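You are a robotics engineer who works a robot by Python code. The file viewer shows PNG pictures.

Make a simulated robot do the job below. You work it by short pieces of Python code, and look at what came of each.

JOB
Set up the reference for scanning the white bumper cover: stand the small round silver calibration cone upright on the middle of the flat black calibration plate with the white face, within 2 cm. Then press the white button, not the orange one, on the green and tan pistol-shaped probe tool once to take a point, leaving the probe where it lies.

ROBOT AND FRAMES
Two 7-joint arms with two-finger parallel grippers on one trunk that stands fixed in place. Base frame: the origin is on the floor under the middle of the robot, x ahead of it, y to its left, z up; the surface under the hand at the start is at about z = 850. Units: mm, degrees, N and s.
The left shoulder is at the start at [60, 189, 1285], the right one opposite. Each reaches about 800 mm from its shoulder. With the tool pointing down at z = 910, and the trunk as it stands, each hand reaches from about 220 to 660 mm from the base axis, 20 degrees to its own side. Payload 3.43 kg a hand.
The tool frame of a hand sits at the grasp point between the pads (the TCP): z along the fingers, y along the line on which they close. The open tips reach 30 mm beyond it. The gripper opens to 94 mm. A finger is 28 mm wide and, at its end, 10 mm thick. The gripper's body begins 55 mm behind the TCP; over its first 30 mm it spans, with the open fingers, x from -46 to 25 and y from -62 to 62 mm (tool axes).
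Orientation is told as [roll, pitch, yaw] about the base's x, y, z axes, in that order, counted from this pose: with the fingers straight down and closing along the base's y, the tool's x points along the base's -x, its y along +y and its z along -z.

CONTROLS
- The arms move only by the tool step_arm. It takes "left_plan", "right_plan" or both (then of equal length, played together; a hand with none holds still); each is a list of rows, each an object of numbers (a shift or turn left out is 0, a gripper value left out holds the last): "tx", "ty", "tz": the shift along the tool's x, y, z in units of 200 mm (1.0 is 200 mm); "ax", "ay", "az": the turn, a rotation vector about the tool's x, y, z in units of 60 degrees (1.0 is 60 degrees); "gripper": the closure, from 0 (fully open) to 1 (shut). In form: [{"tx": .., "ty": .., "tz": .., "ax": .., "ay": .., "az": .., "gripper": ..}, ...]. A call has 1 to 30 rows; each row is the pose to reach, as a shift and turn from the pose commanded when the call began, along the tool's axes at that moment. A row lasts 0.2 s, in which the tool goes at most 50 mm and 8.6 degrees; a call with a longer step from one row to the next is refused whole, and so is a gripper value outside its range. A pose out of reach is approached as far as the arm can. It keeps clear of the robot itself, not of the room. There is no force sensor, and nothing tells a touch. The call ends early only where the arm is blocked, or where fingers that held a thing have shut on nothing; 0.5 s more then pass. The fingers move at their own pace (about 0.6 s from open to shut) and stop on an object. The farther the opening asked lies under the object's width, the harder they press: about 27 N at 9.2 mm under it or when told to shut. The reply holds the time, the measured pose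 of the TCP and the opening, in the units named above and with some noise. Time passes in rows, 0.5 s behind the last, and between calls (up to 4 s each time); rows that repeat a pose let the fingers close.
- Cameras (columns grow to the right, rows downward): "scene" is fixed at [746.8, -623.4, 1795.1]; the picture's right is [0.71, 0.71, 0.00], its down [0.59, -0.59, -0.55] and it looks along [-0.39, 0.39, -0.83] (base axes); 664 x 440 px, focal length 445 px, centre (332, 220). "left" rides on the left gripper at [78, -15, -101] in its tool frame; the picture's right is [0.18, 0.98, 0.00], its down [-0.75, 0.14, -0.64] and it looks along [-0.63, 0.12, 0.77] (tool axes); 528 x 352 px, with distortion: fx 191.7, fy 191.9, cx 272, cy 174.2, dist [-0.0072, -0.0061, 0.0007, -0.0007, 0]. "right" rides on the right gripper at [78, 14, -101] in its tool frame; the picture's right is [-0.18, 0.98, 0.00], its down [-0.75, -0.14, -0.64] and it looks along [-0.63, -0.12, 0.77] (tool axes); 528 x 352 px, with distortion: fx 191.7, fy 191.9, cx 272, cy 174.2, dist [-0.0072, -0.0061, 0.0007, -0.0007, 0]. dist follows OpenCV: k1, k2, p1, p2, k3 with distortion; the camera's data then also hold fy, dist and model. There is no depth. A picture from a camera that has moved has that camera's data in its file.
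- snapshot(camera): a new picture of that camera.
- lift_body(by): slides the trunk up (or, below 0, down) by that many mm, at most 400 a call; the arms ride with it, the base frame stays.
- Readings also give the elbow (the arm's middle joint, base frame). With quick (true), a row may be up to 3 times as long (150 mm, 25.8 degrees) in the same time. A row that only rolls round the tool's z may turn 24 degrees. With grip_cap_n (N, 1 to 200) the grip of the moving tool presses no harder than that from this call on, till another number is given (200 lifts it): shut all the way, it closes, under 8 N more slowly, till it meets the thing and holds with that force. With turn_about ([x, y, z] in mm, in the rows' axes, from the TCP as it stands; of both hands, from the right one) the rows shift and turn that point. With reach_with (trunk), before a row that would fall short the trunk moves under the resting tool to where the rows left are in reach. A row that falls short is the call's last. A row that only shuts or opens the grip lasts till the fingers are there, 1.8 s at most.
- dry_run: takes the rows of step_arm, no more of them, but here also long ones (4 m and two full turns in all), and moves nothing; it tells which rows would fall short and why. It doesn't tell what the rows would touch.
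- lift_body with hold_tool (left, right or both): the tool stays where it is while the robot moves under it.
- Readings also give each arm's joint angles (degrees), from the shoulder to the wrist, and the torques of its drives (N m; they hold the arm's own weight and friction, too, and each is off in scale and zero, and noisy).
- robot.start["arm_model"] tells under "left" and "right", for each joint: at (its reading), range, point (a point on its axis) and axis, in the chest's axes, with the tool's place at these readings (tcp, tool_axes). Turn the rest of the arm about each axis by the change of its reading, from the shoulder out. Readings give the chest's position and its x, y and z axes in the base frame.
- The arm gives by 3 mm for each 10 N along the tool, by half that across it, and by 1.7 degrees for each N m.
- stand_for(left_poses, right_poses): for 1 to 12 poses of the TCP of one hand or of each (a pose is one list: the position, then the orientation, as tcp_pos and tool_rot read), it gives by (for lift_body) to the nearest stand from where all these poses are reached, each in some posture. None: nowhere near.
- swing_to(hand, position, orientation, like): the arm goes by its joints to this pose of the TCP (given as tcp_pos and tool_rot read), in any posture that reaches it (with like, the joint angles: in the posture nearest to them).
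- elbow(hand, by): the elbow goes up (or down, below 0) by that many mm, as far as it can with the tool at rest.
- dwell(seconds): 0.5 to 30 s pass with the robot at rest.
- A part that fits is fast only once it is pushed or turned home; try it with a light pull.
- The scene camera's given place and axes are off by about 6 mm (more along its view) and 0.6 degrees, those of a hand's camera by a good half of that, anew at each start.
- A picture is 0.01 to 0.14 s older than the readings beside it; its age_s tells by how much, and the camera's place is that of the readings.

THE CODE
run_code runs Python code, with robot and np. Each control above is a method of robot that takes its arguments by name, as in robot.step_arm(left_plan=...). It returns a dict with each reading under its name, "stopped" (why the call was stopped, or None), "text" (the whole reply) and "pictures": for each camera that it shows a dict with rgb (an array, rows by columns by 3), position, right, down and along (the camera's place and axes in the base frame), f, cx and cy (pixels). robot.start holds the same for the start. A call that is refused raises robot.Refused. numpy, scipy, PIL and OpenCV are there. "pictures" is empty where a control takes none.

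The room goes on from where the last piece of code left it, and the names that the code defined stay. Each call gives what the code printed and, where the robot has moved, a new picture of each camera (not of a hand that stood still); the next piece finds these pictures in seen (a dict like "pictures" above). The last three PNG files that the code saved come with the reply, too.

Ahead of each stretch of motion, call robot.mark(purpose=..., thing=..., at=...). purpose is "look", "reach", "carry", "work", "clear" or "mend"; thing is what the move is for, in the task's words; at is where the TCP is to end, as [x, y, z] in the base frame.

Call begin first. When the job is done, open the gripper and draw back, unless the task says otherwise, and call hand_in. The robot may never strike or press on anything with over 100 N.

Request:
begin()

```text
The code runs in /workdir/runs/start0.
time_s: 0.0
left_tcp_pos: [407.3, 277.0, 1063.2]
left_tool_rot: [0.0, 0.1, 0.0]
left_width: 94.1
left_joint angles: [14.3, 24.7, 27.1, 103.6, 0.0, 24.6, -14.4]
left_joint torques: [0.26, -10.86, -8.2, -2.46, -0.02, 0.01, 0.05]
left_elbow: [265.1, 242.4, 1502.3]
right_tcp_pos: [372.5, -444.6, 1166.8]
right_tool_rot: [0.0, 0.0, 0.0]
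right_width: 93.9
right_joint angles: [39.4, 16.6, 26.1, 89.7, 0.0, 47.5, -39.4]
right_joint torques: [0.32, -11.58, -10.46, -4.81, 0.08, 0.16, -0.1]
right_elbow: [196.7, -303.2, 1529.5]
trunk travel left (down, up): [-857.0, 133.0]
chest position: [1.3, -0.9, 1284.4]
chest axes: [[1.0, 0.0002, -0.0015], [-0.0002, 1.0, 0.0004], [0.0015, -0.0004, 1.0]]
at 0 s; pictures: scene, right, left
```

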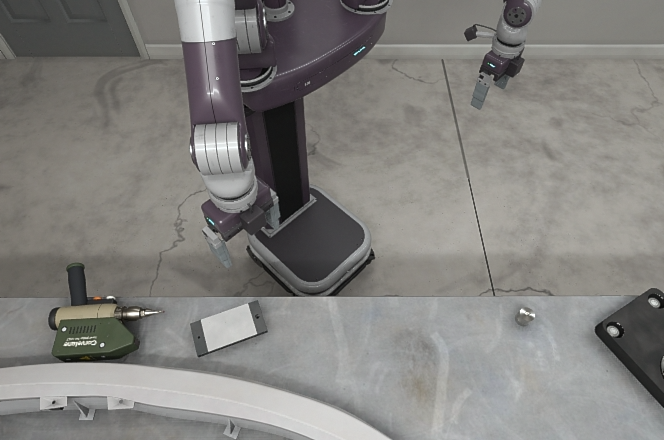

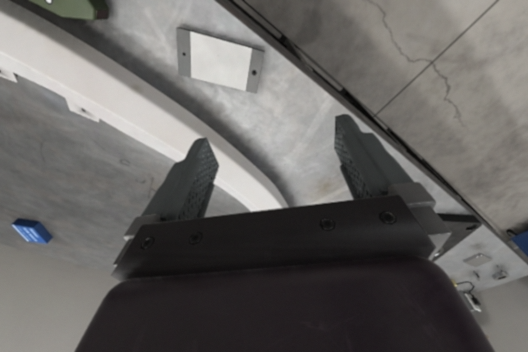

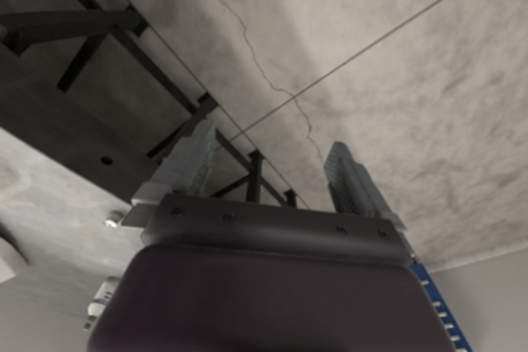

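```python
from PIL import Image
import cv2
print(robot.start.keys())
for k,v in robot.start['pictures'].items():
    print(k,{a:(b if a!='rgb' else b.shape) for a,b in v.items()})
print(robot.start['arm_model'])
def crop(p,box,s,name):
    im=Image.fromarray(np.asarray(p['rgb']).astype(np.uint8)).crop(box)
    im=im.resize((int(im.width*s),int(im.height*s)),Image.BICUBIC); im.save(name)
S=robot.start['pictures']['scene']
crop(S,(30,245,290,385),5,'a.png')
crop(S,(490,285,565,345),12,'b.png')
crop(robot.start['pictures']['right'],(0,0,528,352),2.5,'c.png')
```

```text
dict_keys(['stopped', 'text', 'time_s', 'left_tcp_pos', 'left_tool_rot', 'left_width', 'left_joint angles', 'left_joint torques', 'left_elbow', 'right_tcp_pos', 'right_tool_rot', 'right_width', 'right_joint angles', 'right_joint torques', 'right_elbow', 'trunk travel left (down, up)', 'chest position', 'chest axes', 'pictures', 'arm_model'])
scene {'position': array([ 746.8, -623.4, 1795.1]), 'right': array([0.7052, 0.709 , 0.    ]), 'down': array([ 0.5916, -0.5885, -0.5511]), 'along': array([-0.3907,  0.3886, -0.8345]), 'f': 445.0, 'cx': 332.0, 'cy': 220.0, 'age_s': 0.03, 'rgb': (440, 664, 3)}
right {'position': array([ 293.7, -430.2, 1267.6]), 'right': array([ 1.825e-01,  9.832e-01, -3.000e-04]), 'down': array([ 0.7551, -0.14  ,  0.6404]), 'along': array([ 0.6297, -0.1171, -0.768 ]), 'f': 191.7, 'cx': 272.0, 'cy': 174.2, 'fy': 191.9, 'dist': array([-0.0072, -0.0061,  0.0007, -0.0007,  0.    ]), 'model': 'radial', 'age_s': 0.022, 'rgb': (352, 528, 3)}
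left {'position': array([ 330.1,  263.2, 1162.3]), 'right': array([-0.1845,  0.9828,  0.0015]), 'down': array([0.7532, 0.1404, 0.6427]), 'along': array([ 0.6314,  0.1197, -0.7661]), 'f': 191.7, 'cx': 272.0, 'cy': 174.2, 'fy': 191.9, 'dist': array([-0.0072, -0.0061,  0.0007, -0.0007,  0.    ]), 'model': 'radial', 'age_s': 0.047, 'rgb': (352, 528, 3)}
{'left': {'at': [14.34, 24.67, 27.08, 103.6, 0.01, 24.63, -14.36], 'range': [[-129.0, 129.0], [-18.0, 155.0], [-26.0, 95.0], [2.0, 147.0], [-164.0, 164.0], [-115.0, 55.0], [-172.0, 172.0]], 'point': [[58.3, 189.3, -99.6], [58.1, 189.4, 0.4], [122.1, 205.9, 144.8], [263.6, 242.1, 216.0], [329.2, 258.8, 151.9], [403.8, 277.8, -15.2], [403.9, 277.7, -85.2]], 'axis': [[-0.0015, 0.0004, 1.0], [-0.2477, 0.9688, -0.0008], [-0.2477, 0.9688, -0.0008], [-0.2477, 0.9688, -0.0008], [-0.4055, -0.1029, 0.9083], [-0.2479, 0.9688, -0.0008], [-0.0019, 0.0004, 1.0]], 'slides': [False, False, False, False, False, False, False], 'tcp': [404.2, 277.7, -220.2], 'tool_axes': [[-1.0, 0.0001, -0.0019], [0.0001, 1.0, -0.0004], [0.0019, -0.0004, -1.0]]}, 'right': {'at': [39.4, 16.61, 26.14, 89.74, 0.02, 47.5, -39.42], 'range': [[-129.0, 129.0], [-18.0, 155.0], [-26.0, 95.0], [2.0, 147.0], [-164.0, 164.0], [-115.0, 55.0], [-172.0, 172.0]], 'point': [[58.3, -188.3, -99.4], [58.1, -188.3, 0.6], [93.0, -217.0, 152.8], [195.8, -301.5, 246.0], [263.2, -356.9, 213.2], [368.2, -443.1, 89.2], [368.4, -443.1, 19.2]], 'axis': [[0.0015, -0.0004, -1.0], [0.6348, 0.7727, 0.0006], [0.6348, 0.7727, 0.0006], [0.6348, 0.7727, 0.0006], [0.5708, -0.4684, -0.6744], [0.6349, 0.7726, 0.0008], [0.0019, -0.0005, -1.0]], 'slides': [False, False, False, False, False, False, False], 'tcp': [368.6, -443.2, -115.8], 'tool_axes': [[-1.0, -0.0001, -0.0019], [-0.0001, 1.0, -0.0005], [0.0019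, -0.0005, -1.0]]}}
at 0 s; pictures: a.png, b.png, c.png
```

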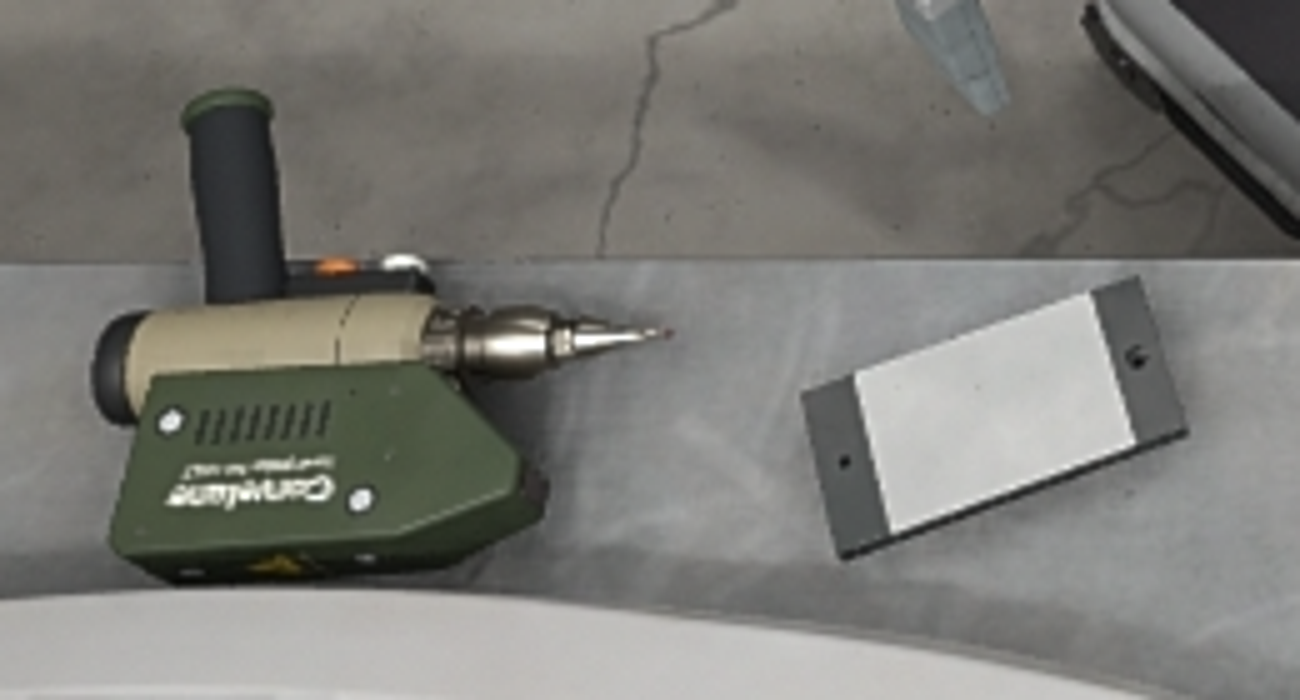

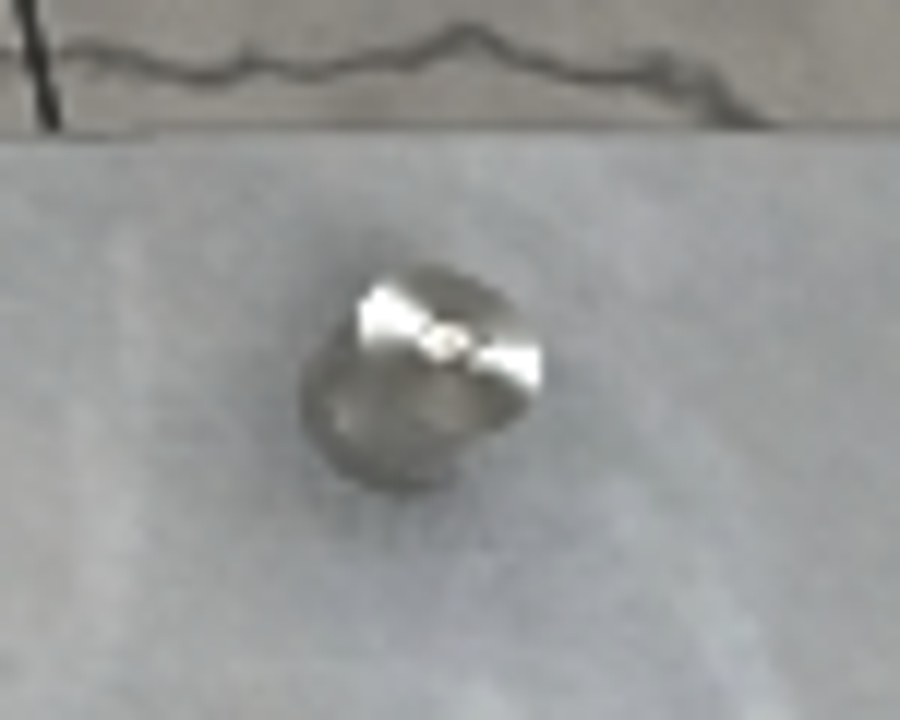

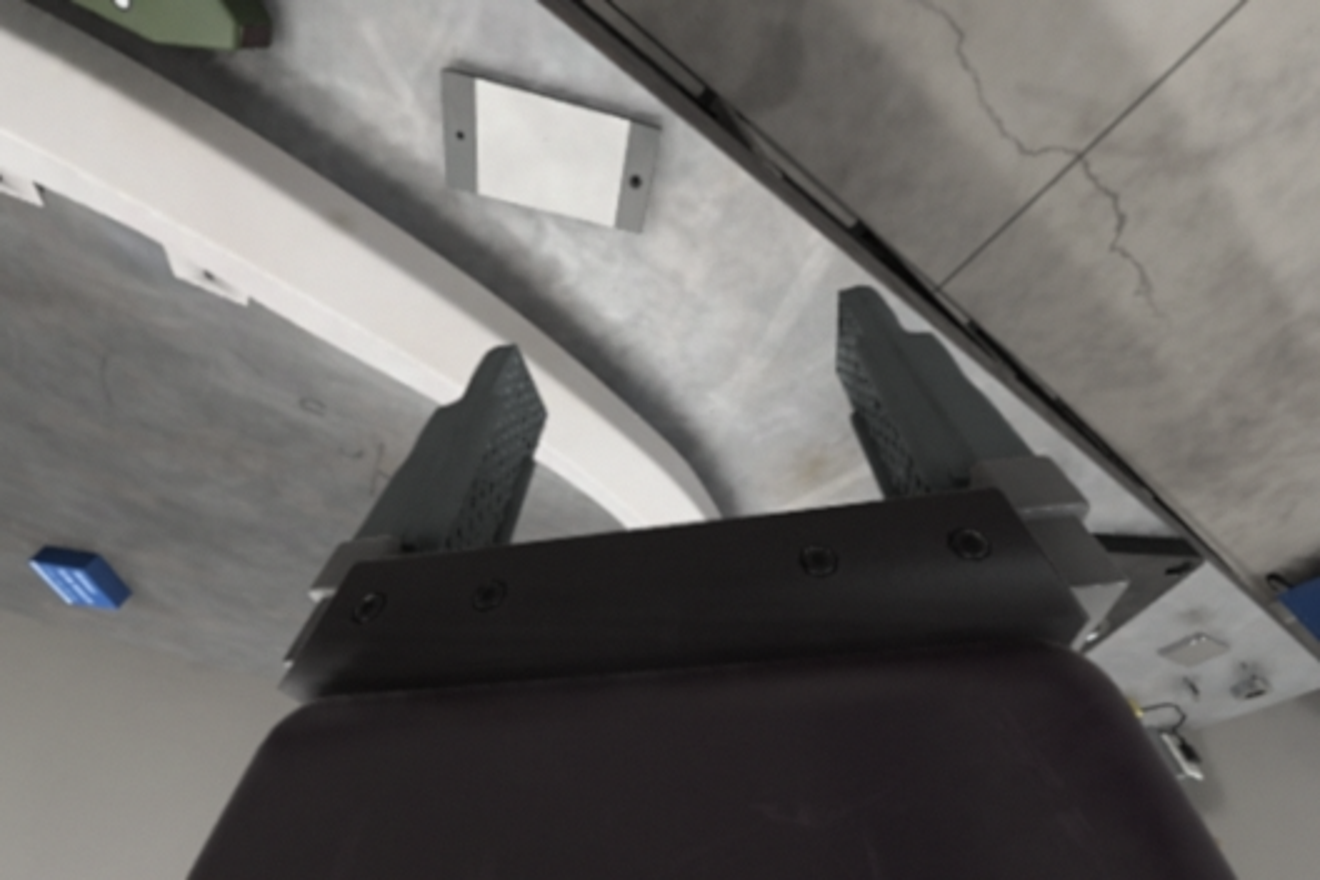

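```python
from scipy.spatial.transform import Rotation as Rot
np.set_printoptions(precision=1,suppress=True)
def ray(p,u,v):
    if 'dist' in p:
        K=np.array([[p['f'],0,p['cx']],[0,p['fy'],p['cy']],[0,0,1]])
        x,y=cv2.undistortPoints(np.array([[[u,v]]],float),K,np.array(p['dist']))[0,0]
    else:
        x,y=(u-p['cx'])/p['f'],(v-p['cy'])/p['f']
    d=x*p['right']+y*p['down']+p['along']
    return np.array(p['position']),d/np.linalg.norm(d)
def onz(p,u,v,z):
    o,d=ray(p,u,v); return o+d*(z-o[2])/d[2]
def proj(p,X):
    X=np.atleast_2d(X)-p['position']
    c=np.stack([X@p['right'],X@p['down'],X@p['along']],1)
    K=np.array([[p['f'],0,p['cx']],[0,p.get('fy',p['f']),p['cy']],[0,0,1]])
    return cv2.projectPoints(c,np.zeros(3),np.zeros(3),K,np.array(p.get('dist',np.zeros(5))))[0][:,0].squeeze()
def tri(*obs):
    A=np.zeros((3,3));b=np.zeros(3);rs=[]
    for p,u,v in obs:
        o,d=ray(p,u,v);M=np.eye(3)-np.outer(d,d);A+=M;b+=M@o;rs.append((o,M))
    X=np.linalg.solve(A,b)
    return X,[round(float(np.linalg.norm(M@(X-o))),1) for o,M in rs]
R0=robot.start['pictures']['right']; L0=robot.start['pictures']['left']
sa=lambda x,y:(S,30+x/5-.5,245+y/5-.5)
sc=lambda x,y:(R0,x/2.5-.5,y/2.5-.5)
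for n,a,c in [('hole L',(844,461),(460,134)),('hole R',(1135,357),(635,181)),('w1',(855,374),(476,79)),('w2',(1089,293),(630,122)),('w3',(1135,443),(614,227)),('w4',(892,533),(477,194)),('probe dot',(360,499),(122,2))]:
    print(n,tri(sa(*a),sc(*c)))
print('edge',onz(S,200,296.5,850),onz(S,520,295.5,850))
print('cone base',onz(S,490+395/12-.5,285+405/12-.5,850),'top',onz(S,490+447/12-.5,285+347/12-.5,875))
print('cone w',onz(S,490+355/12,285+347/12,875)-onz(S,490+545/12,285+347/12,875))
for z in (870,885,900):
  print(z,'white',onz(*sa(403,262),z),'orange',onz(*sa(335,265),z),'tip',onz(*sa(670,332),z),'handle',onz(*sa(228,100),z))
ims=[robot.snapshot(camera='scene')['pictures']['scene']['rgb'].astype(float) for i in range(10)]
Sm=dict(S);Sm['rgb']=np.mean(ims,0)
crop(Sm,(40,255,175,370),9,'a.png')
crop(Sm,(490,285,565,345),12,'b.png')
crop(Sm,(0,0,664,440),2,'c.png')
```

```text
hole L (array([ 316.2, -602.4,  851.6]), [0.7, 0.7])
hole R (array([ 370.2, -482.5,  855.7]), [1.6, 1.6])
w1 (array([ 287.3, -575.8,  852. ]), [0.7, 0.7])
w2 (array([ 331.7, -477.3,  854. ]), [2.1, 2.1])
w3 (array([ 400.4, -507.7,  855.6]), [1.4, 1.4])
w4 (array([ 357. , -606.8,  854.1]), [0.2, 0.2])
probe dot (array([ 207.1, -754.1,  892.3]), [0.1, 0.1])
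edge [ 240.1 -545.   850. ] [754.5 -24.3 850. ]
cone base [788.  -67.9 850. ] top [787.6 -66.3 875. ]
cone w [-24.3 -24.4   0. ]
870 white [ 109.9 -689.7  870. ] orange [  89.7 -712.   870. ] tip [ 222.4 -623.5  870. ] handle [ -21.3 -706.1  870. ]
885 white [ 120.2 -688.6  885. ] orange [ 100.4 -710.6  885. ] tip [ 230.9 -623.5  885. ] handle [  -8.9 -704.8  885. ]
900 white [ 130.5 -687.6  900. ] orange [ 111.1 -709.1  900. ] tip [ 239.4 -623.5  900. ] handle [   3.6 -703.4  900. ]
at 0 s; pictures: a.png, b.png, c.png
```

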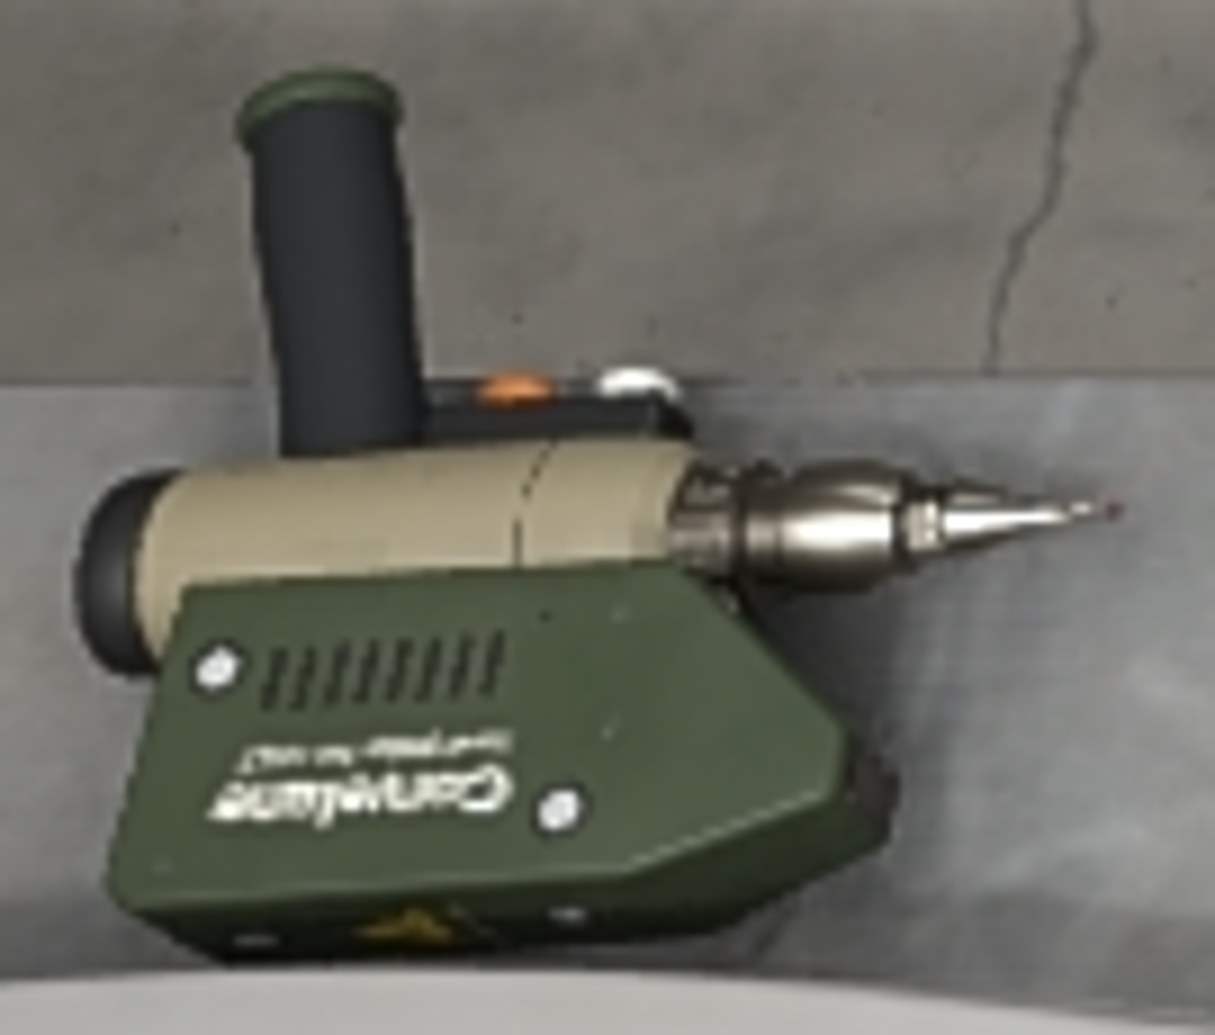

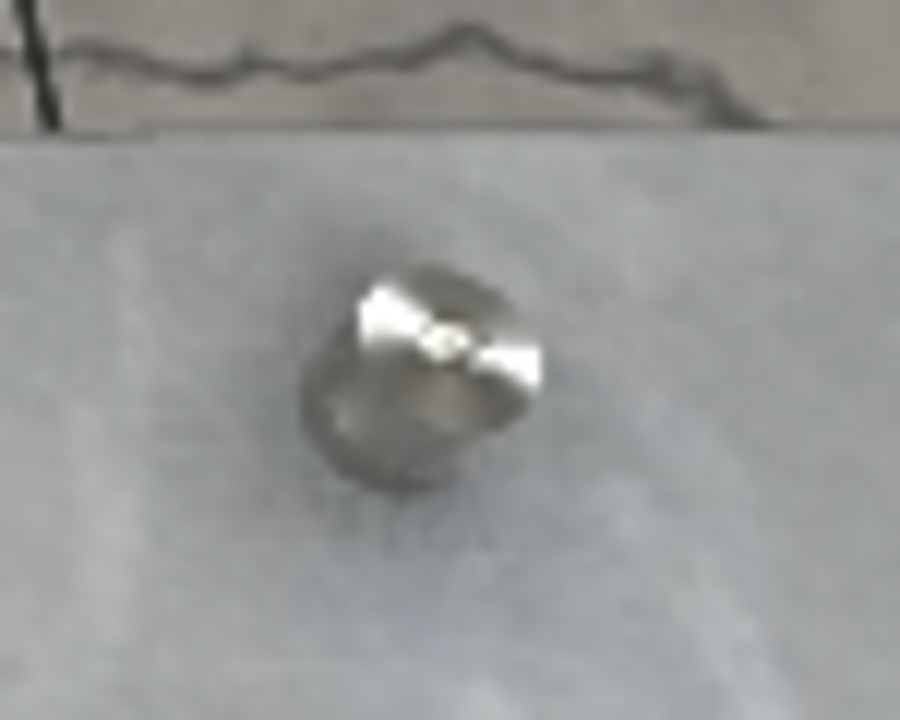

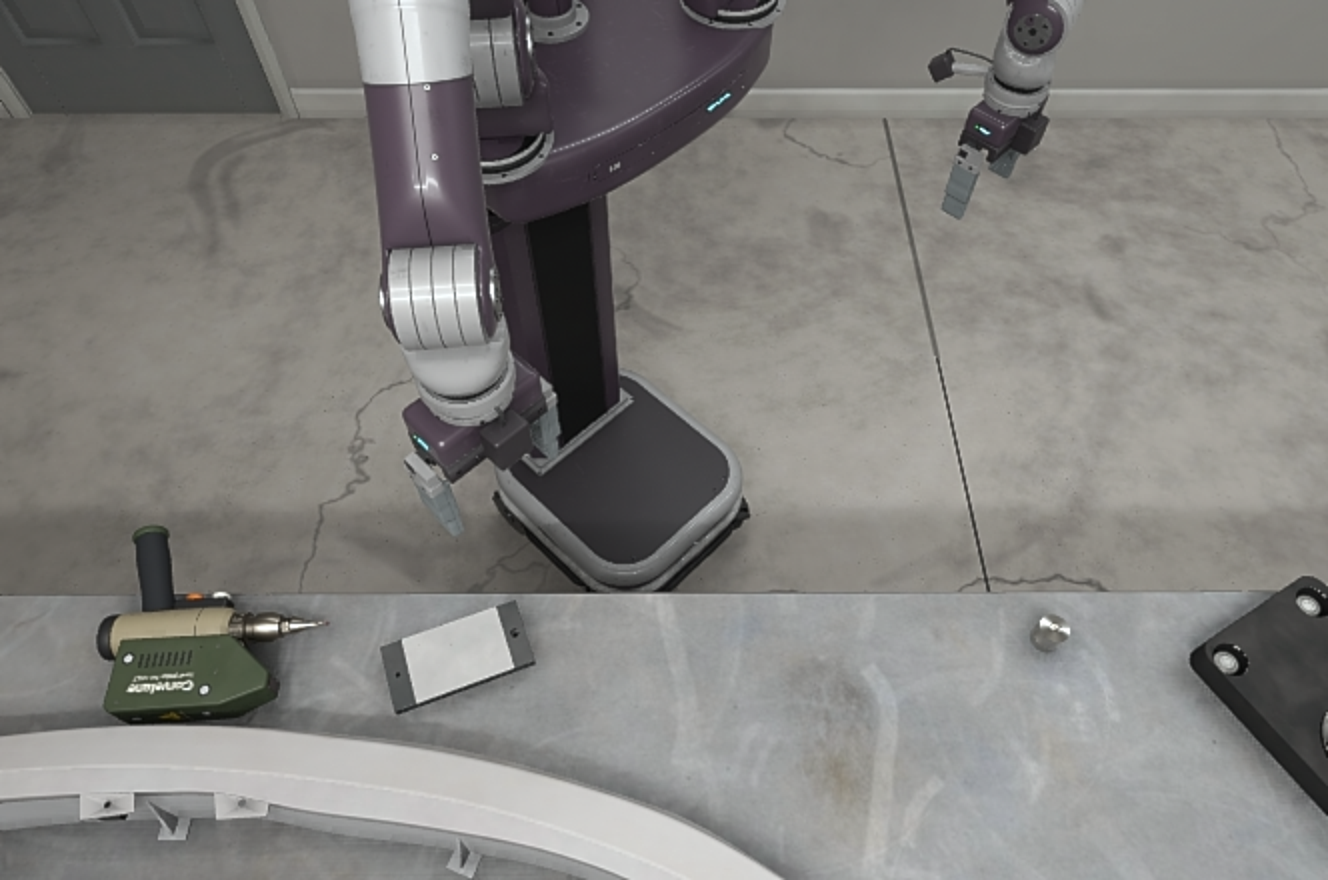

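```python
B0=np.diag([-1.,1,-1])
def Rm(rpy): return Rot.from_euler('xyz',rpy,degrees=True).as_matrix()@B0
def rpy(R): return Rot.from_matrix(R@B0).as_euler('xyz',degrees=True)
print(Rm([0,-55,10]).round(2).tolist())
for t in (30,35,40,45,50,55,60,70):
    R=Rm([0,-t,10]); p=np.array([788,-67,872])-R[:,2]*14
    try:
        r=robot.stand_for(right_poses=[list(p)+[0,-t,10]])
        print(t,p,r['text'])
    except Exception as e: print(t,e)
```

```text
[[-0.56, -0.17, 0.81], [-0.1, 0.98, 0.14], [-0.82, 0.0, -0.57]]
30 [781.1 -68.2 884.1] by: None
35 [780.1 -68.4 883.5] by: None
40 [779.1 -68.6 882.7] by: None
45 [778.3 -68.7 881.9] by: None
50 [777.4 -68.9 881. ] by: None
55 [776.7 -69.  880. ] by: -300.0
60 [776.1 -69.1 879. ] by: -300.0
70 [775.  -69.3 876.8] by: -300.0
at 0 s; pictures: scene
```

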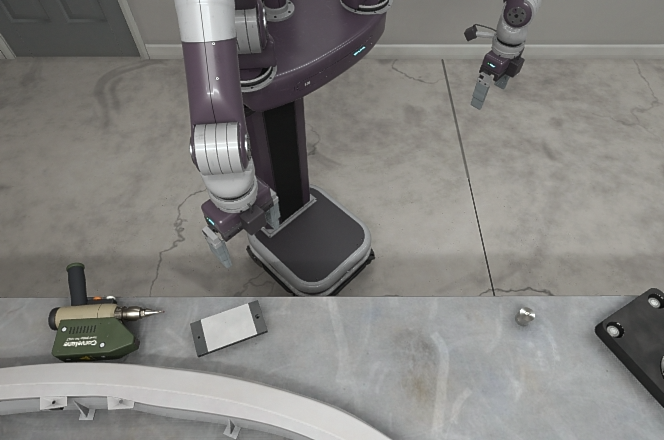

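```python
from scipy.optimize import least_squares
AM=robot.start['arm_model']['right']
def fk(q,chest):
    Rr=np.eye(3);t=np.zeros(3);pts=[]
    for i in range(7):
        p=np.array(AM['point'][i]);a=np.array(AM['axis'][i]);a=a/np.linalg.norm(a)
        pts.append(Rr@p+t+chest)
        Ri=Rot.from_rotvec(a*np.radians(q[i]-AM['at'][i])).as_matrix()
        t=Rr@(p-Ri@p)+t;Rr=Rr@Ri
    return Rr@np.array(AM['tcp'])+t+chest,Rr@np.array(AM['tool_axes']).T,np.array(pts)
lo,hi=np.array(AM['range']).T
def ik(p,R,chest,q0):
    q0=np.clip(q0,lo+.1,hi-.1)
    def f(q):
        P,RR,_=fk(q,chest)
        return np.r_[P-p,200*Rot.from_matrix(RR@R.T).as_rotvec(),0.01*(q-q0)]
    s=least_squares(f,q0,bounds=(lo,hi))
    return s.x,np.linalg.norm(s.fun[:6])
C0=np.array(robot.start['chest position'])
q0=np.array(AM['at'])
for dz in (-200,-250,-300,-350):
  for t,yaw in ((50,10),(55,10),(55,0),(60,10),(60,0),(60,-10),(65,0),(65,-10),(70,-10),(70,-20)):
    R=Rm([0,-t,yaw]); h=np.array([np.cos(np.radians(yaw)),np.sin(np.radians(yaw)),0]); p=np.array([788,-67,881])-h*12
    q,e=ik(p,R,C0+[0,0,dz],np.array([-10,60,20,20,0,-30,0.]))
    cam=p+R@[78,14,-101]
    print(dz,t,yaw,q,round(e,1),'cam',cam,'out of edge',round(554-cam[0]*.711+cam[1]*.703))
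for dz in (-250,-300):
  for t,yaw in ((55,-50),(60,-50),(65,-50)):
    for z in (886,1000):
      R=Rm([0,-t,yaw]); h=np.array([np.cos(np.radians(yaw)),np.sin(np.radians(yaw)),0]); p=np.array([344,-542,z])-h*12
      q,e=ik(p,R,C0+[0,0,dz],q0); print('plate',dz,t,z,q,round(e,1))
  for t,yaw in ((60,-42),(75,-42),(90,-42)):
      R=Rm([0,-t,yaw]); p=np.array([115,-689,875])-R[:,2]*35
      q,e=ik(p,R,C0+[0,0,dz],q); print('btn',dz,t,q,round(e,1))
crop(Sm,(440,0,560,120),9,'a.png')
crop(Sm,(180,150,300,280),8,'b.png')
```

```text
-200 50 10 [-9.4 73.2 15.3 27.7  2.1 13.9 -2.4] 0.0 cam [648.2 -77.4 886.2] out of edge 39
-200 55 10 [-9.4 69.5 22.  28.1  5.6  5.5 -5.9] 0.0 cam [648.2 -77.4 875. ] out of edge 39
-200 55 0 [-12.6  80.7  -6.7  50.3  98.3 -10.3 -91.1] 0.1 cam [648.5 -53.  875. ] out of edge 56
-200 60 10 [-9.4 68.7 21.5 34.3 -7.3 -4.5  7. ] 0.0 cam [649.2 -77.3 864. ] out of edge 38
-200 60 0 [-12.8  77.    0.8  49.9  58.3 -13.  -51.1] 0.0 cam [649.5 -53.  864. ] out of edge 55
-200 60 -10 [-16.   81.   -1.3  43.9  87.9 -22.3 -74. ] 0.0 cam [654.1 -29.2 864. ] out of edge 68
-200 65 0 [-13.   73.1  11.5  44.7  41.4 -17.9 -34.3] 0.0 cam [651.5 -53.  853. ] out of edge 54
-200 65 -10 [-16.4  79.3   3.6  43.5  70.8 -25.2 -57.1] 0.0 cam [656.  -29.5 853. ] out of edge 67
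-200 70 -10 [-16.7  78.4   8.8  40.9  59.6 -29.3 -46.2] 0.0 cam [658.9 -30.  842.2] out of edge 64
-200 70 -20 [-19.7  89.3  -1.   31.9  83.6 -37.2 -66.1] 0.0 cam [667.3  -8.2 842.2] out of edge 74
-250 50 10 [-9.4 66.1 16.5 30.2  1.7 17.2 -2. ] 0.0 cam [648.2 -77.4 886.2] out of edge 39
-250 55 10 [-9.4 62.3 22.2 32.4  3.8  8.2 -4.1] 0.0 cam [648.2 -77.4 875. ] out of edge 39
-250 55 0 [ -12.6   73.9   -6.3   53.5  114.2  -11.2 -107.3] 0.1 cam [648.5 -53.  875. ] out of edge 56
-250 60 10 [ -9.4  62.8  17.1  43.2 -10.8  -3.   10.5] 0.0 cam [649.2 -77.3 864. ] out of edge 38
-250 60 0 [-12.8  71.2  -1.8  55.5  69.1 -11.8 -62.2] 0.0 cam [649.5 -53.  864. ] out of edge 55
-250 60 -10 [-16.   73.7  -0.8  48.3  93.9 -22.3 -80.5] 0.0 cam [654.1 -29.2 864. ] out of edge 68
-250 65 0 [-13.   66.6   9.5  51.1  46.1 -16.4 -39.3] 0.0 cam [651.5 -53.  853. ] out of edge 54
-250 65 -10 [-16.4  71.8   3.8  48.7  75.2 -24.6 -61.9] 0.0 cam [656.  -29.5 853. ] out of edge 67
-250 70 -10 [-16.7  70.2   9.6  46.6  62.3 -28.4 -49.4] 0.0 cam [658.9 -30.  842.2] out of edge 64
-250 70 -20 [-19.7  78.7   2.9  38.3  84.1 -37.1 -66.7] 0.0 cam [667.3  -8.2 842.2] out of edge 74
-300 50 10 [-9.4 61.4 15.4 31.2  1.3 22.  -1.6] 0.0 cam [648.2 -77.4 886.2] out of edge 39
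-300 55 10 [-9.4 57.1 21.1 34.4  2.5 12.5 -2.8] 0.0 cam [648.2 -77.4 875. ] out of edge 39
-300 55 0 [ -12.6   67.8   -4.9   53.3  132.5  -13.9 -126. ] 0.1 cam [648.5 -53.  875. ] out of edge 56
-300 60 10 [-9.4 53.6 28.3 33.4  6.9  4.8 -7.1] 0.0 cam [649.2 -77.3 864. ] out of edge 38
-300 60 0 [-12.8  66.9  -4.9  58.7  89.9 -11.  -83.4] 0.1 cam [649.5 -53.  864. ] out of edge 55
-300 60 -10 [-16.   68.1  -1.3  50.1 103.9 -23.  -91.3] 0.0 cam [654.1 -29.2 864. ] out of edge 68
-300 65 0 [-13.   62.6   4.2  57.   55.7 -14.2 -49.2] 0.0 cam [651.5 -53.  853. ] out of edge 54
-300 65 -10 [-16.4  66.3   2.3  52.   83.2 -23.9 -70.7] 0.0 cam [656.  -29.5 853. ] out of edge 67
-300 70 -10 [-16.7  64.3   7.9  51.   67.8 -27.1 -55.6] 0.0 cam [658.9 -30.  842.2] out of edge 64
-300 70 -20 [-19.7  71.6   3.5  41.9  87.9 -36.9 -71.4] 0.0 cam [667.3  -8.2 842.2] out of edge 74
-350 50 10 [-9.4 59.3 12.2 30.4  1.1 28.2 -1.3] 0.0 cam [648.2 -77.4 886.2] out of edge 39
-350 55 10 [-9.4 53.9 18.6 34.5  1.8 18.2 -2. ] 0.0 cam [648.2 -77.4 875. ] out of edge 39
-350 55 0 [ -12.6   62.5   -2.2   49.4  146.7  -18.9 -140.9] 0.0 cam [648.5 -53.  875. ] out of edge 56
-350 60 10 [-9.4 50.3 23.6 37.   3.6  9.2 -3.9] 0.0 cam [649.2 -77.3 864. ] out of edge 38
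-350 60 0 [ -12.8   62.5   -5.5   57.9  117.2  -12.4 -111.2] 0.1 cam [649.5 -53.  864. ] out of edge 55
-350 60 -10 [ -16.    63.9   -1.7   49.1  116.1  -25.  -104.7] 0.0 cam [654.1 -29.2 864. ] out of edge 68
-350 65 0 [-13.   60.4  -2.2  60.7  74.5 -12.2 -68.5] 0.0 cam [651.5 -53.  853. ] out of edge 54
-350 65 -10 [-16.4  62.2   0.3  53.   94.9 -23.8 -83.5] 0.0 cam [656.  -29.5 853. ] out of edge 67
-350 70 -10 [-16.7  60.2   4.8  53.7  76.5 -25.7 -65.3] 0.0 cam [658.9 -30.  842.2] out of edge 64
-350 70 -20 [-19.7  66.7   2.5  43.3  93.9 -37.  -79. ] 0.0 cam [667.3  -8.2 842.2] out of edge 74
plate -250 55 886 [ 51.8   1.4  56.2 104.3  -2.5 -36.8   0.9] 0.0
plate -250 55 1000 [ 51.8  -9.7  39.7 112.9  -4.8 -17.8   3.5] 0.0
plate -250 60 886 [ 51.9   1.   60.2 103.4  -2.3 -44.6   0.7] 0.0
plate -250 60 1000 [ 51.9 -11.6  44.1 113.1  -3.7 -25.6   2.4] 0.0
plate -250 65 886 [ 52.    1.2  64.1 101.9  -2.2 -52.2   0.5] 0.0
plate -250 65 1000 [ 52.  -12.8  48.2 113.2  -3.2 -33.5   1.8] 0.0
btn -250 60 [105.3  26.6  34.2  93.8 -80.1 -51.7  29.3] 0.0
btn -250 75 [108.7  32.7  39.6  89.7 -72.3 -68.6  17.7] 0.0
btn -250 90 [109.9  42.5  42.4  82.6 -68.4 -85.2  11.6] 0.0
plate -300 55 886 [ 51.8  -4.7  49.6 109.1  -3.  -28.9   1.6] 0.0
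plate -300 55 1000 [ 51.8  -9.6  27.7 116.2  -9.   -9.4   7.8] 0.0
plate -300 60 886 [ 51.9  -5.6  53.6 108.8  -2.7 -36.8   1.2] 0.0
plate -300 60 1000 [ 51.9 -14.   35.5 114.8  -5.7 -16.3   4.5] 0.0
plate -300 65 886 [ 52.   -6.   57.7 108.1  -2.5 -44.7   0.9] 0.0
plate -300 65 1000 [ 52.  -16.1  40.2 115.   -4.3 -24.1   3. ] 0.0
btn -300 60 [105.3  22.1  27.9  98.6 -84.8 -50.9  36.9] 0.0
btn -300 75 [108.7  26.8  34.3  96.1 -74.2 -67.2  22.7] 0.0
btn -300 90 [109.9  35.3  38.4  90.5 -68.7 -84.   14.7] 0.0
at 0 s; pictures: a.png, b.png
```

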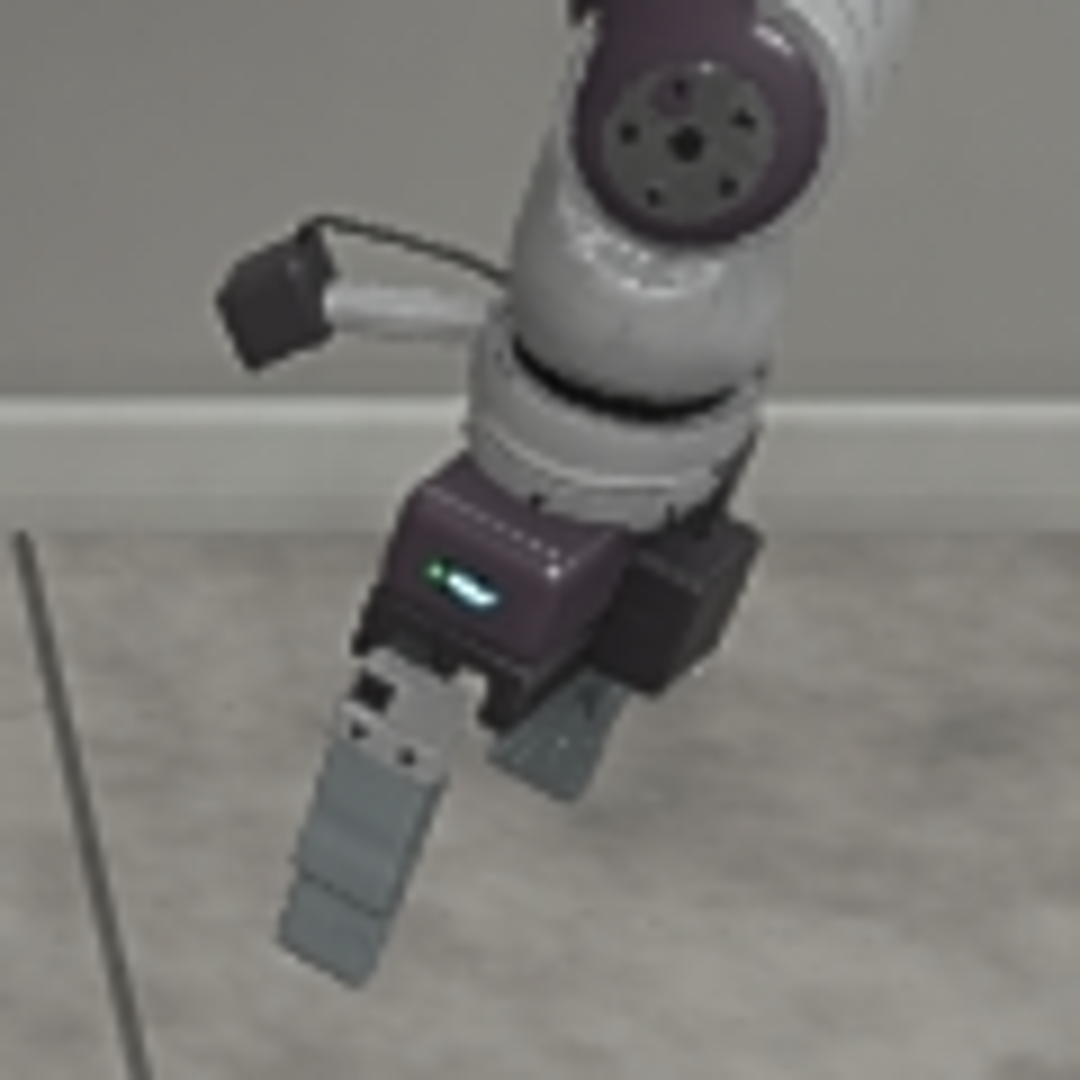

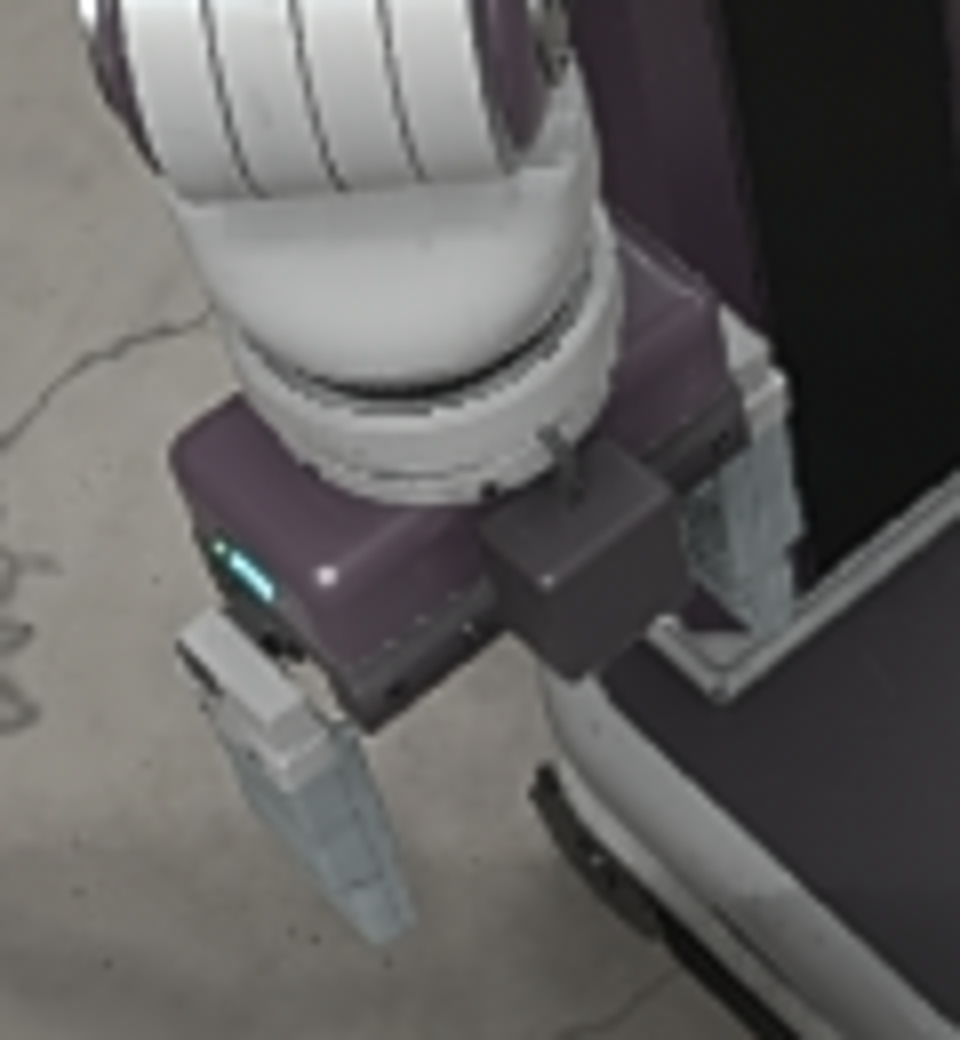

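```python
from scipy.spatial.transform import Slerp
from scipy.interpolate import PchipInterpolator
st={'p':np.array(robot.start['right_tcp_pos']),'R':Rm(robot.start['right_tool_rot'])}
def torows(poses,grips=None):
    rows=[]
    for i,(p,R) in enumerate(poses):
        t=st['R'].T@(p-st['p'])/200; a=Rot.from_matrix(st['R'].T@R).as_rotvec(degrees=True)/60
        r=dict(tx=float(t[0]),ty=float(t[1]),tz=float(t[2]),ax=float(a[0]),ay=float(a[1]),az=float(a[2]))
        if grips is not None and grips[i] is not None: r['gripper']=float(grips[i])
        rows.append(r)
    return rows
def path(wps,v=42,w=7.5,ease=0.6):
    W=np.array([np.r_[st['p'],rpy(st['R'])]]+[np.r_[p,o] for p,o in wps],float)
    d=[max(np.linalg.norm(b[:3]-a[:3])/v,np.linalg.norm(b[3:]-a[3:])/w,1e-3) for a,b in zip(W,W[1:])]
    s=np.r_[0,np.cumsum(d)];f=PchipInterpolator(s/s[-1],W)
    for n in range(1,80):
        u=np.arange(n+1)/n;u=(1-ease)*u+ease*(u*u*(3-2*u));X=f(u)
        P=[(x[:3],Rm(x[3:])) for x in X]
        if all(np.linalg.norm(b[0]-a[0])<=v and np.degrees(Rot.from_matrix(a[1].T@b[1]).magnitude())<=w for a,b in zip(P,P[1:])): return P[1:]
def show(r):
    for k in ('stopped','time_s','right_tcp_pos','right_tool_rot','right_width','right_joint angles','right_joint torques','chest position'): print(k,r.get(k))
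def run(P,grips=None,**kw):
    r=robot.step_arm(right_plan=torows(P,grips),**kw)
    mp=np.array(r['right_tcp_pos'])
    if r['stopped'] is None and np.linalg.norm(mp-P[-1][0])<5: st['p'],st['R']=P[-1]
    else: st['p'],st['R']=mp,Rm(r['right_tool_rot']); print('DEVIATION',r['text'])
    show(r);return r
pre=np.array([712,-80,940.]);DZ=270
P=path([(pre+[0,0,DZ],[0,-55,9.5])],v=48)
print(len(P))
g=np.array([776,-69,880.+DZ])
print(robot.dry_run(right_plan=torows(P+[(g,Rm([0,-55,9.5])),(g+[8,1,0],Rm([0,-55,9.5])),(g+[16,2,0],Rm([0,-55,9.5]))]))['text'])
q=q0
for p,R in P:
    q,e=ik(p,R,C0,q);print(p,q,round(e,1))
```

```text
14
every row is in reach
[ 385.2 -431.  1168.4] [ 37.2  16.3  26.5  90.    1.7  45.8 -38.7] 0.0
[ 403.2 -411.6 1170.7] [ 34.3  15.   27.   90.9   4.1  43.2 -38.1] 0.0
[ 425.7 -387.5 1173.6] [ 30.7  13.8  27.6  91.6   7.1  39.9 -37.3] 0.0
[ 451.7 -359.6 1176.9] [ 26.4  13.   28.3  91.9  10.4  36.  -36.4] 0.0
[ 480.4 -328.7 1180.5] [ 21.7  12.7  29.   91.6  13.8  31.6 -35.5] 0.0
[ 510.9 -296.  1184.4] [ 16.7  13.1  29.6  90.5  17.2  26.9 -34.6] 0.0
[ 542.2 -262.3 1188.4] [ 11.8  14.3  30.2  88.4  20.5  22.  -33.8] 0.0
[ 573.6 -228.6 1192.4] [  7.1  16.2  30.6  85.4  23.5  17.3 -33.3] 0.0
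[ 604.1 -195.9 1196.3] [  2.8  18.9  31.   81.4  26.3  12.9 -33.1] 0.0
[ 632.8 -165.  1199.9] [ -0.9  22.1  31.2  76.8  28.6   9.1 -33. ] 0.0
[ 658.8 -137.1 1203.2] [ -4.   25.8  31.   71.9  30.1   5.9 -32.7] 0.0
[ 681.3 -113.  1206.1] [ -6.4  29.7  30.   67.5  30.8   3.3 -32.2] 0.0
[ 699.3  -93.6 1208.4] [ -8.3  33.7  28.   64.3  31.1   1.4 -31.6] 0.0
[ 712.  -80. 1210.] [ -9.5  37.   25.7  62.4  31.4   0.1 -31.3] 0.0
at 0 s; pictures: scene
```

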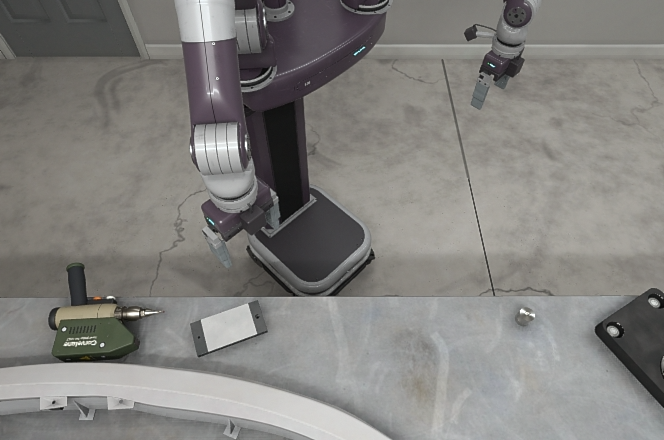

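```python
def az(p): return np.degrees(np.arctan2(p[1]+189.2,p[0]-59.5))
P=[(p,Rm([0,rpy(R)[1],max(0,az(p))])) for p,R in P]
robot.mark(purpose='reach',thing='small round silver calibration cone',at=[776,-69,880])
r=run(P)
if r['stopped'] is None:
    r=robot.lift_body(by=-DZ); show(r)
    st['p']=np.array(r['right_tcp_pos']);st['R']=Rm(r['right_tool_rot'])
```

```text
stopped None
time_s 3.3
right_tcp_pos [712.0, -79.9, 1211.5]
right_tool_rot [0.1, -54.8, 9.4]
right_width 93.9
right_joint angles [-9.6, 35.7, 25.6, 63.5, -0.1, 0.3, 0.2]
right_joint torques [0.34, -16.59, -12.09, -5.82, 0.04, -0.81, 0.0]
chest position [2.4, -0.1, 1282.1]
stopped None
time_s 7.2
right_tcp_pos [710.2, -78.6, 941.5]
right_tool_rot [0.1, -55.0, 9.3]
right_width 93.9
right_joint angles [-9.5, 35.6, 25.8, 63.4, 3.2, 0.1, -3.1]
right_joint torques [0.93, -15.57, -12.28, -6.25, 0.09, -0.84, -0.07]
chest position [2.5, 0.8, 1013.2]
at 7 s; pictures: scene, right, left
```

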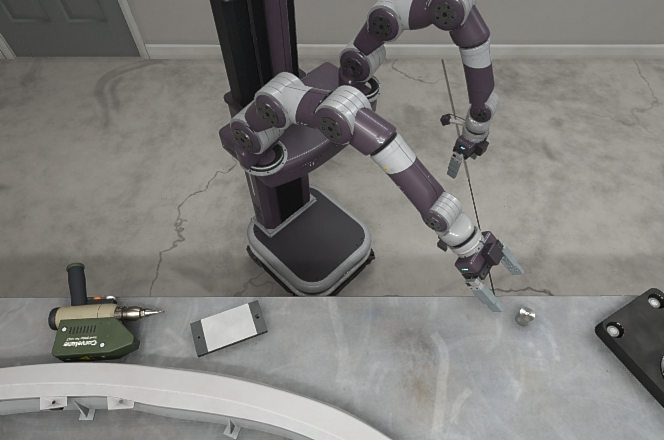

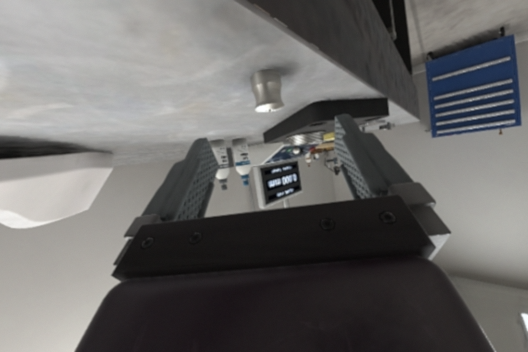

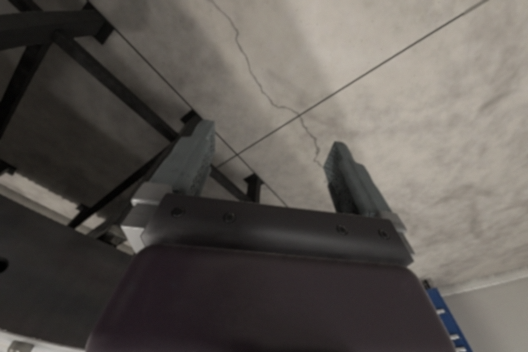

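```python
def avg(cam,n=6):
    ps=[robot.snapshot(camera=cam)['pictures'][cam] for i in range(n)]
    p=dict(ps[-1]);p['rgb']=np.mean([a['rgb'].astype(float) for a in ps],0)
    for k in ('position','right','down','along'): p[k]=np.mean([a[k] for a in ps],0)
    return p
R1=avg('right');S1=avg('scene')
print(R1['position'])
from PIL import ImageDraw
def cropm(p,box,s,name,pts=()):
    im=Image.fromarray(np.asarray(p['rgb']).astype(np.uint8)).crop(box)
    im=im.resize((int(im.width*s),int(im.height*s)),Image.BICUBIC);d=ImageDraw.Draw(im)
    for X in pts:
        u,v=proj(p,X);x=(u+.5-box[0])*s;y=(v+.5-box[1])*s;d.ellipse([x-2.5,y-2.5,x+2.5,y+2.5],fill='red')
    im.save(name)
tips=lambda w:[st['p']+st['R']@[x,y,30] for x in (-14,14) for y in (-w/2-10,-w/2,w/2,w/2+10)]
cropm(R1,(230,55,305,125),14,'a.png')
cropm(S1,(450,235,550,335),11,'b.png',tips(94))
cropm(R1,(150,50,400,200),5,'c.png',tips(94))
```

```text
[582.4 -86.5 935.1]
at 7 s; pictures: a.png, b.png, c.png
```

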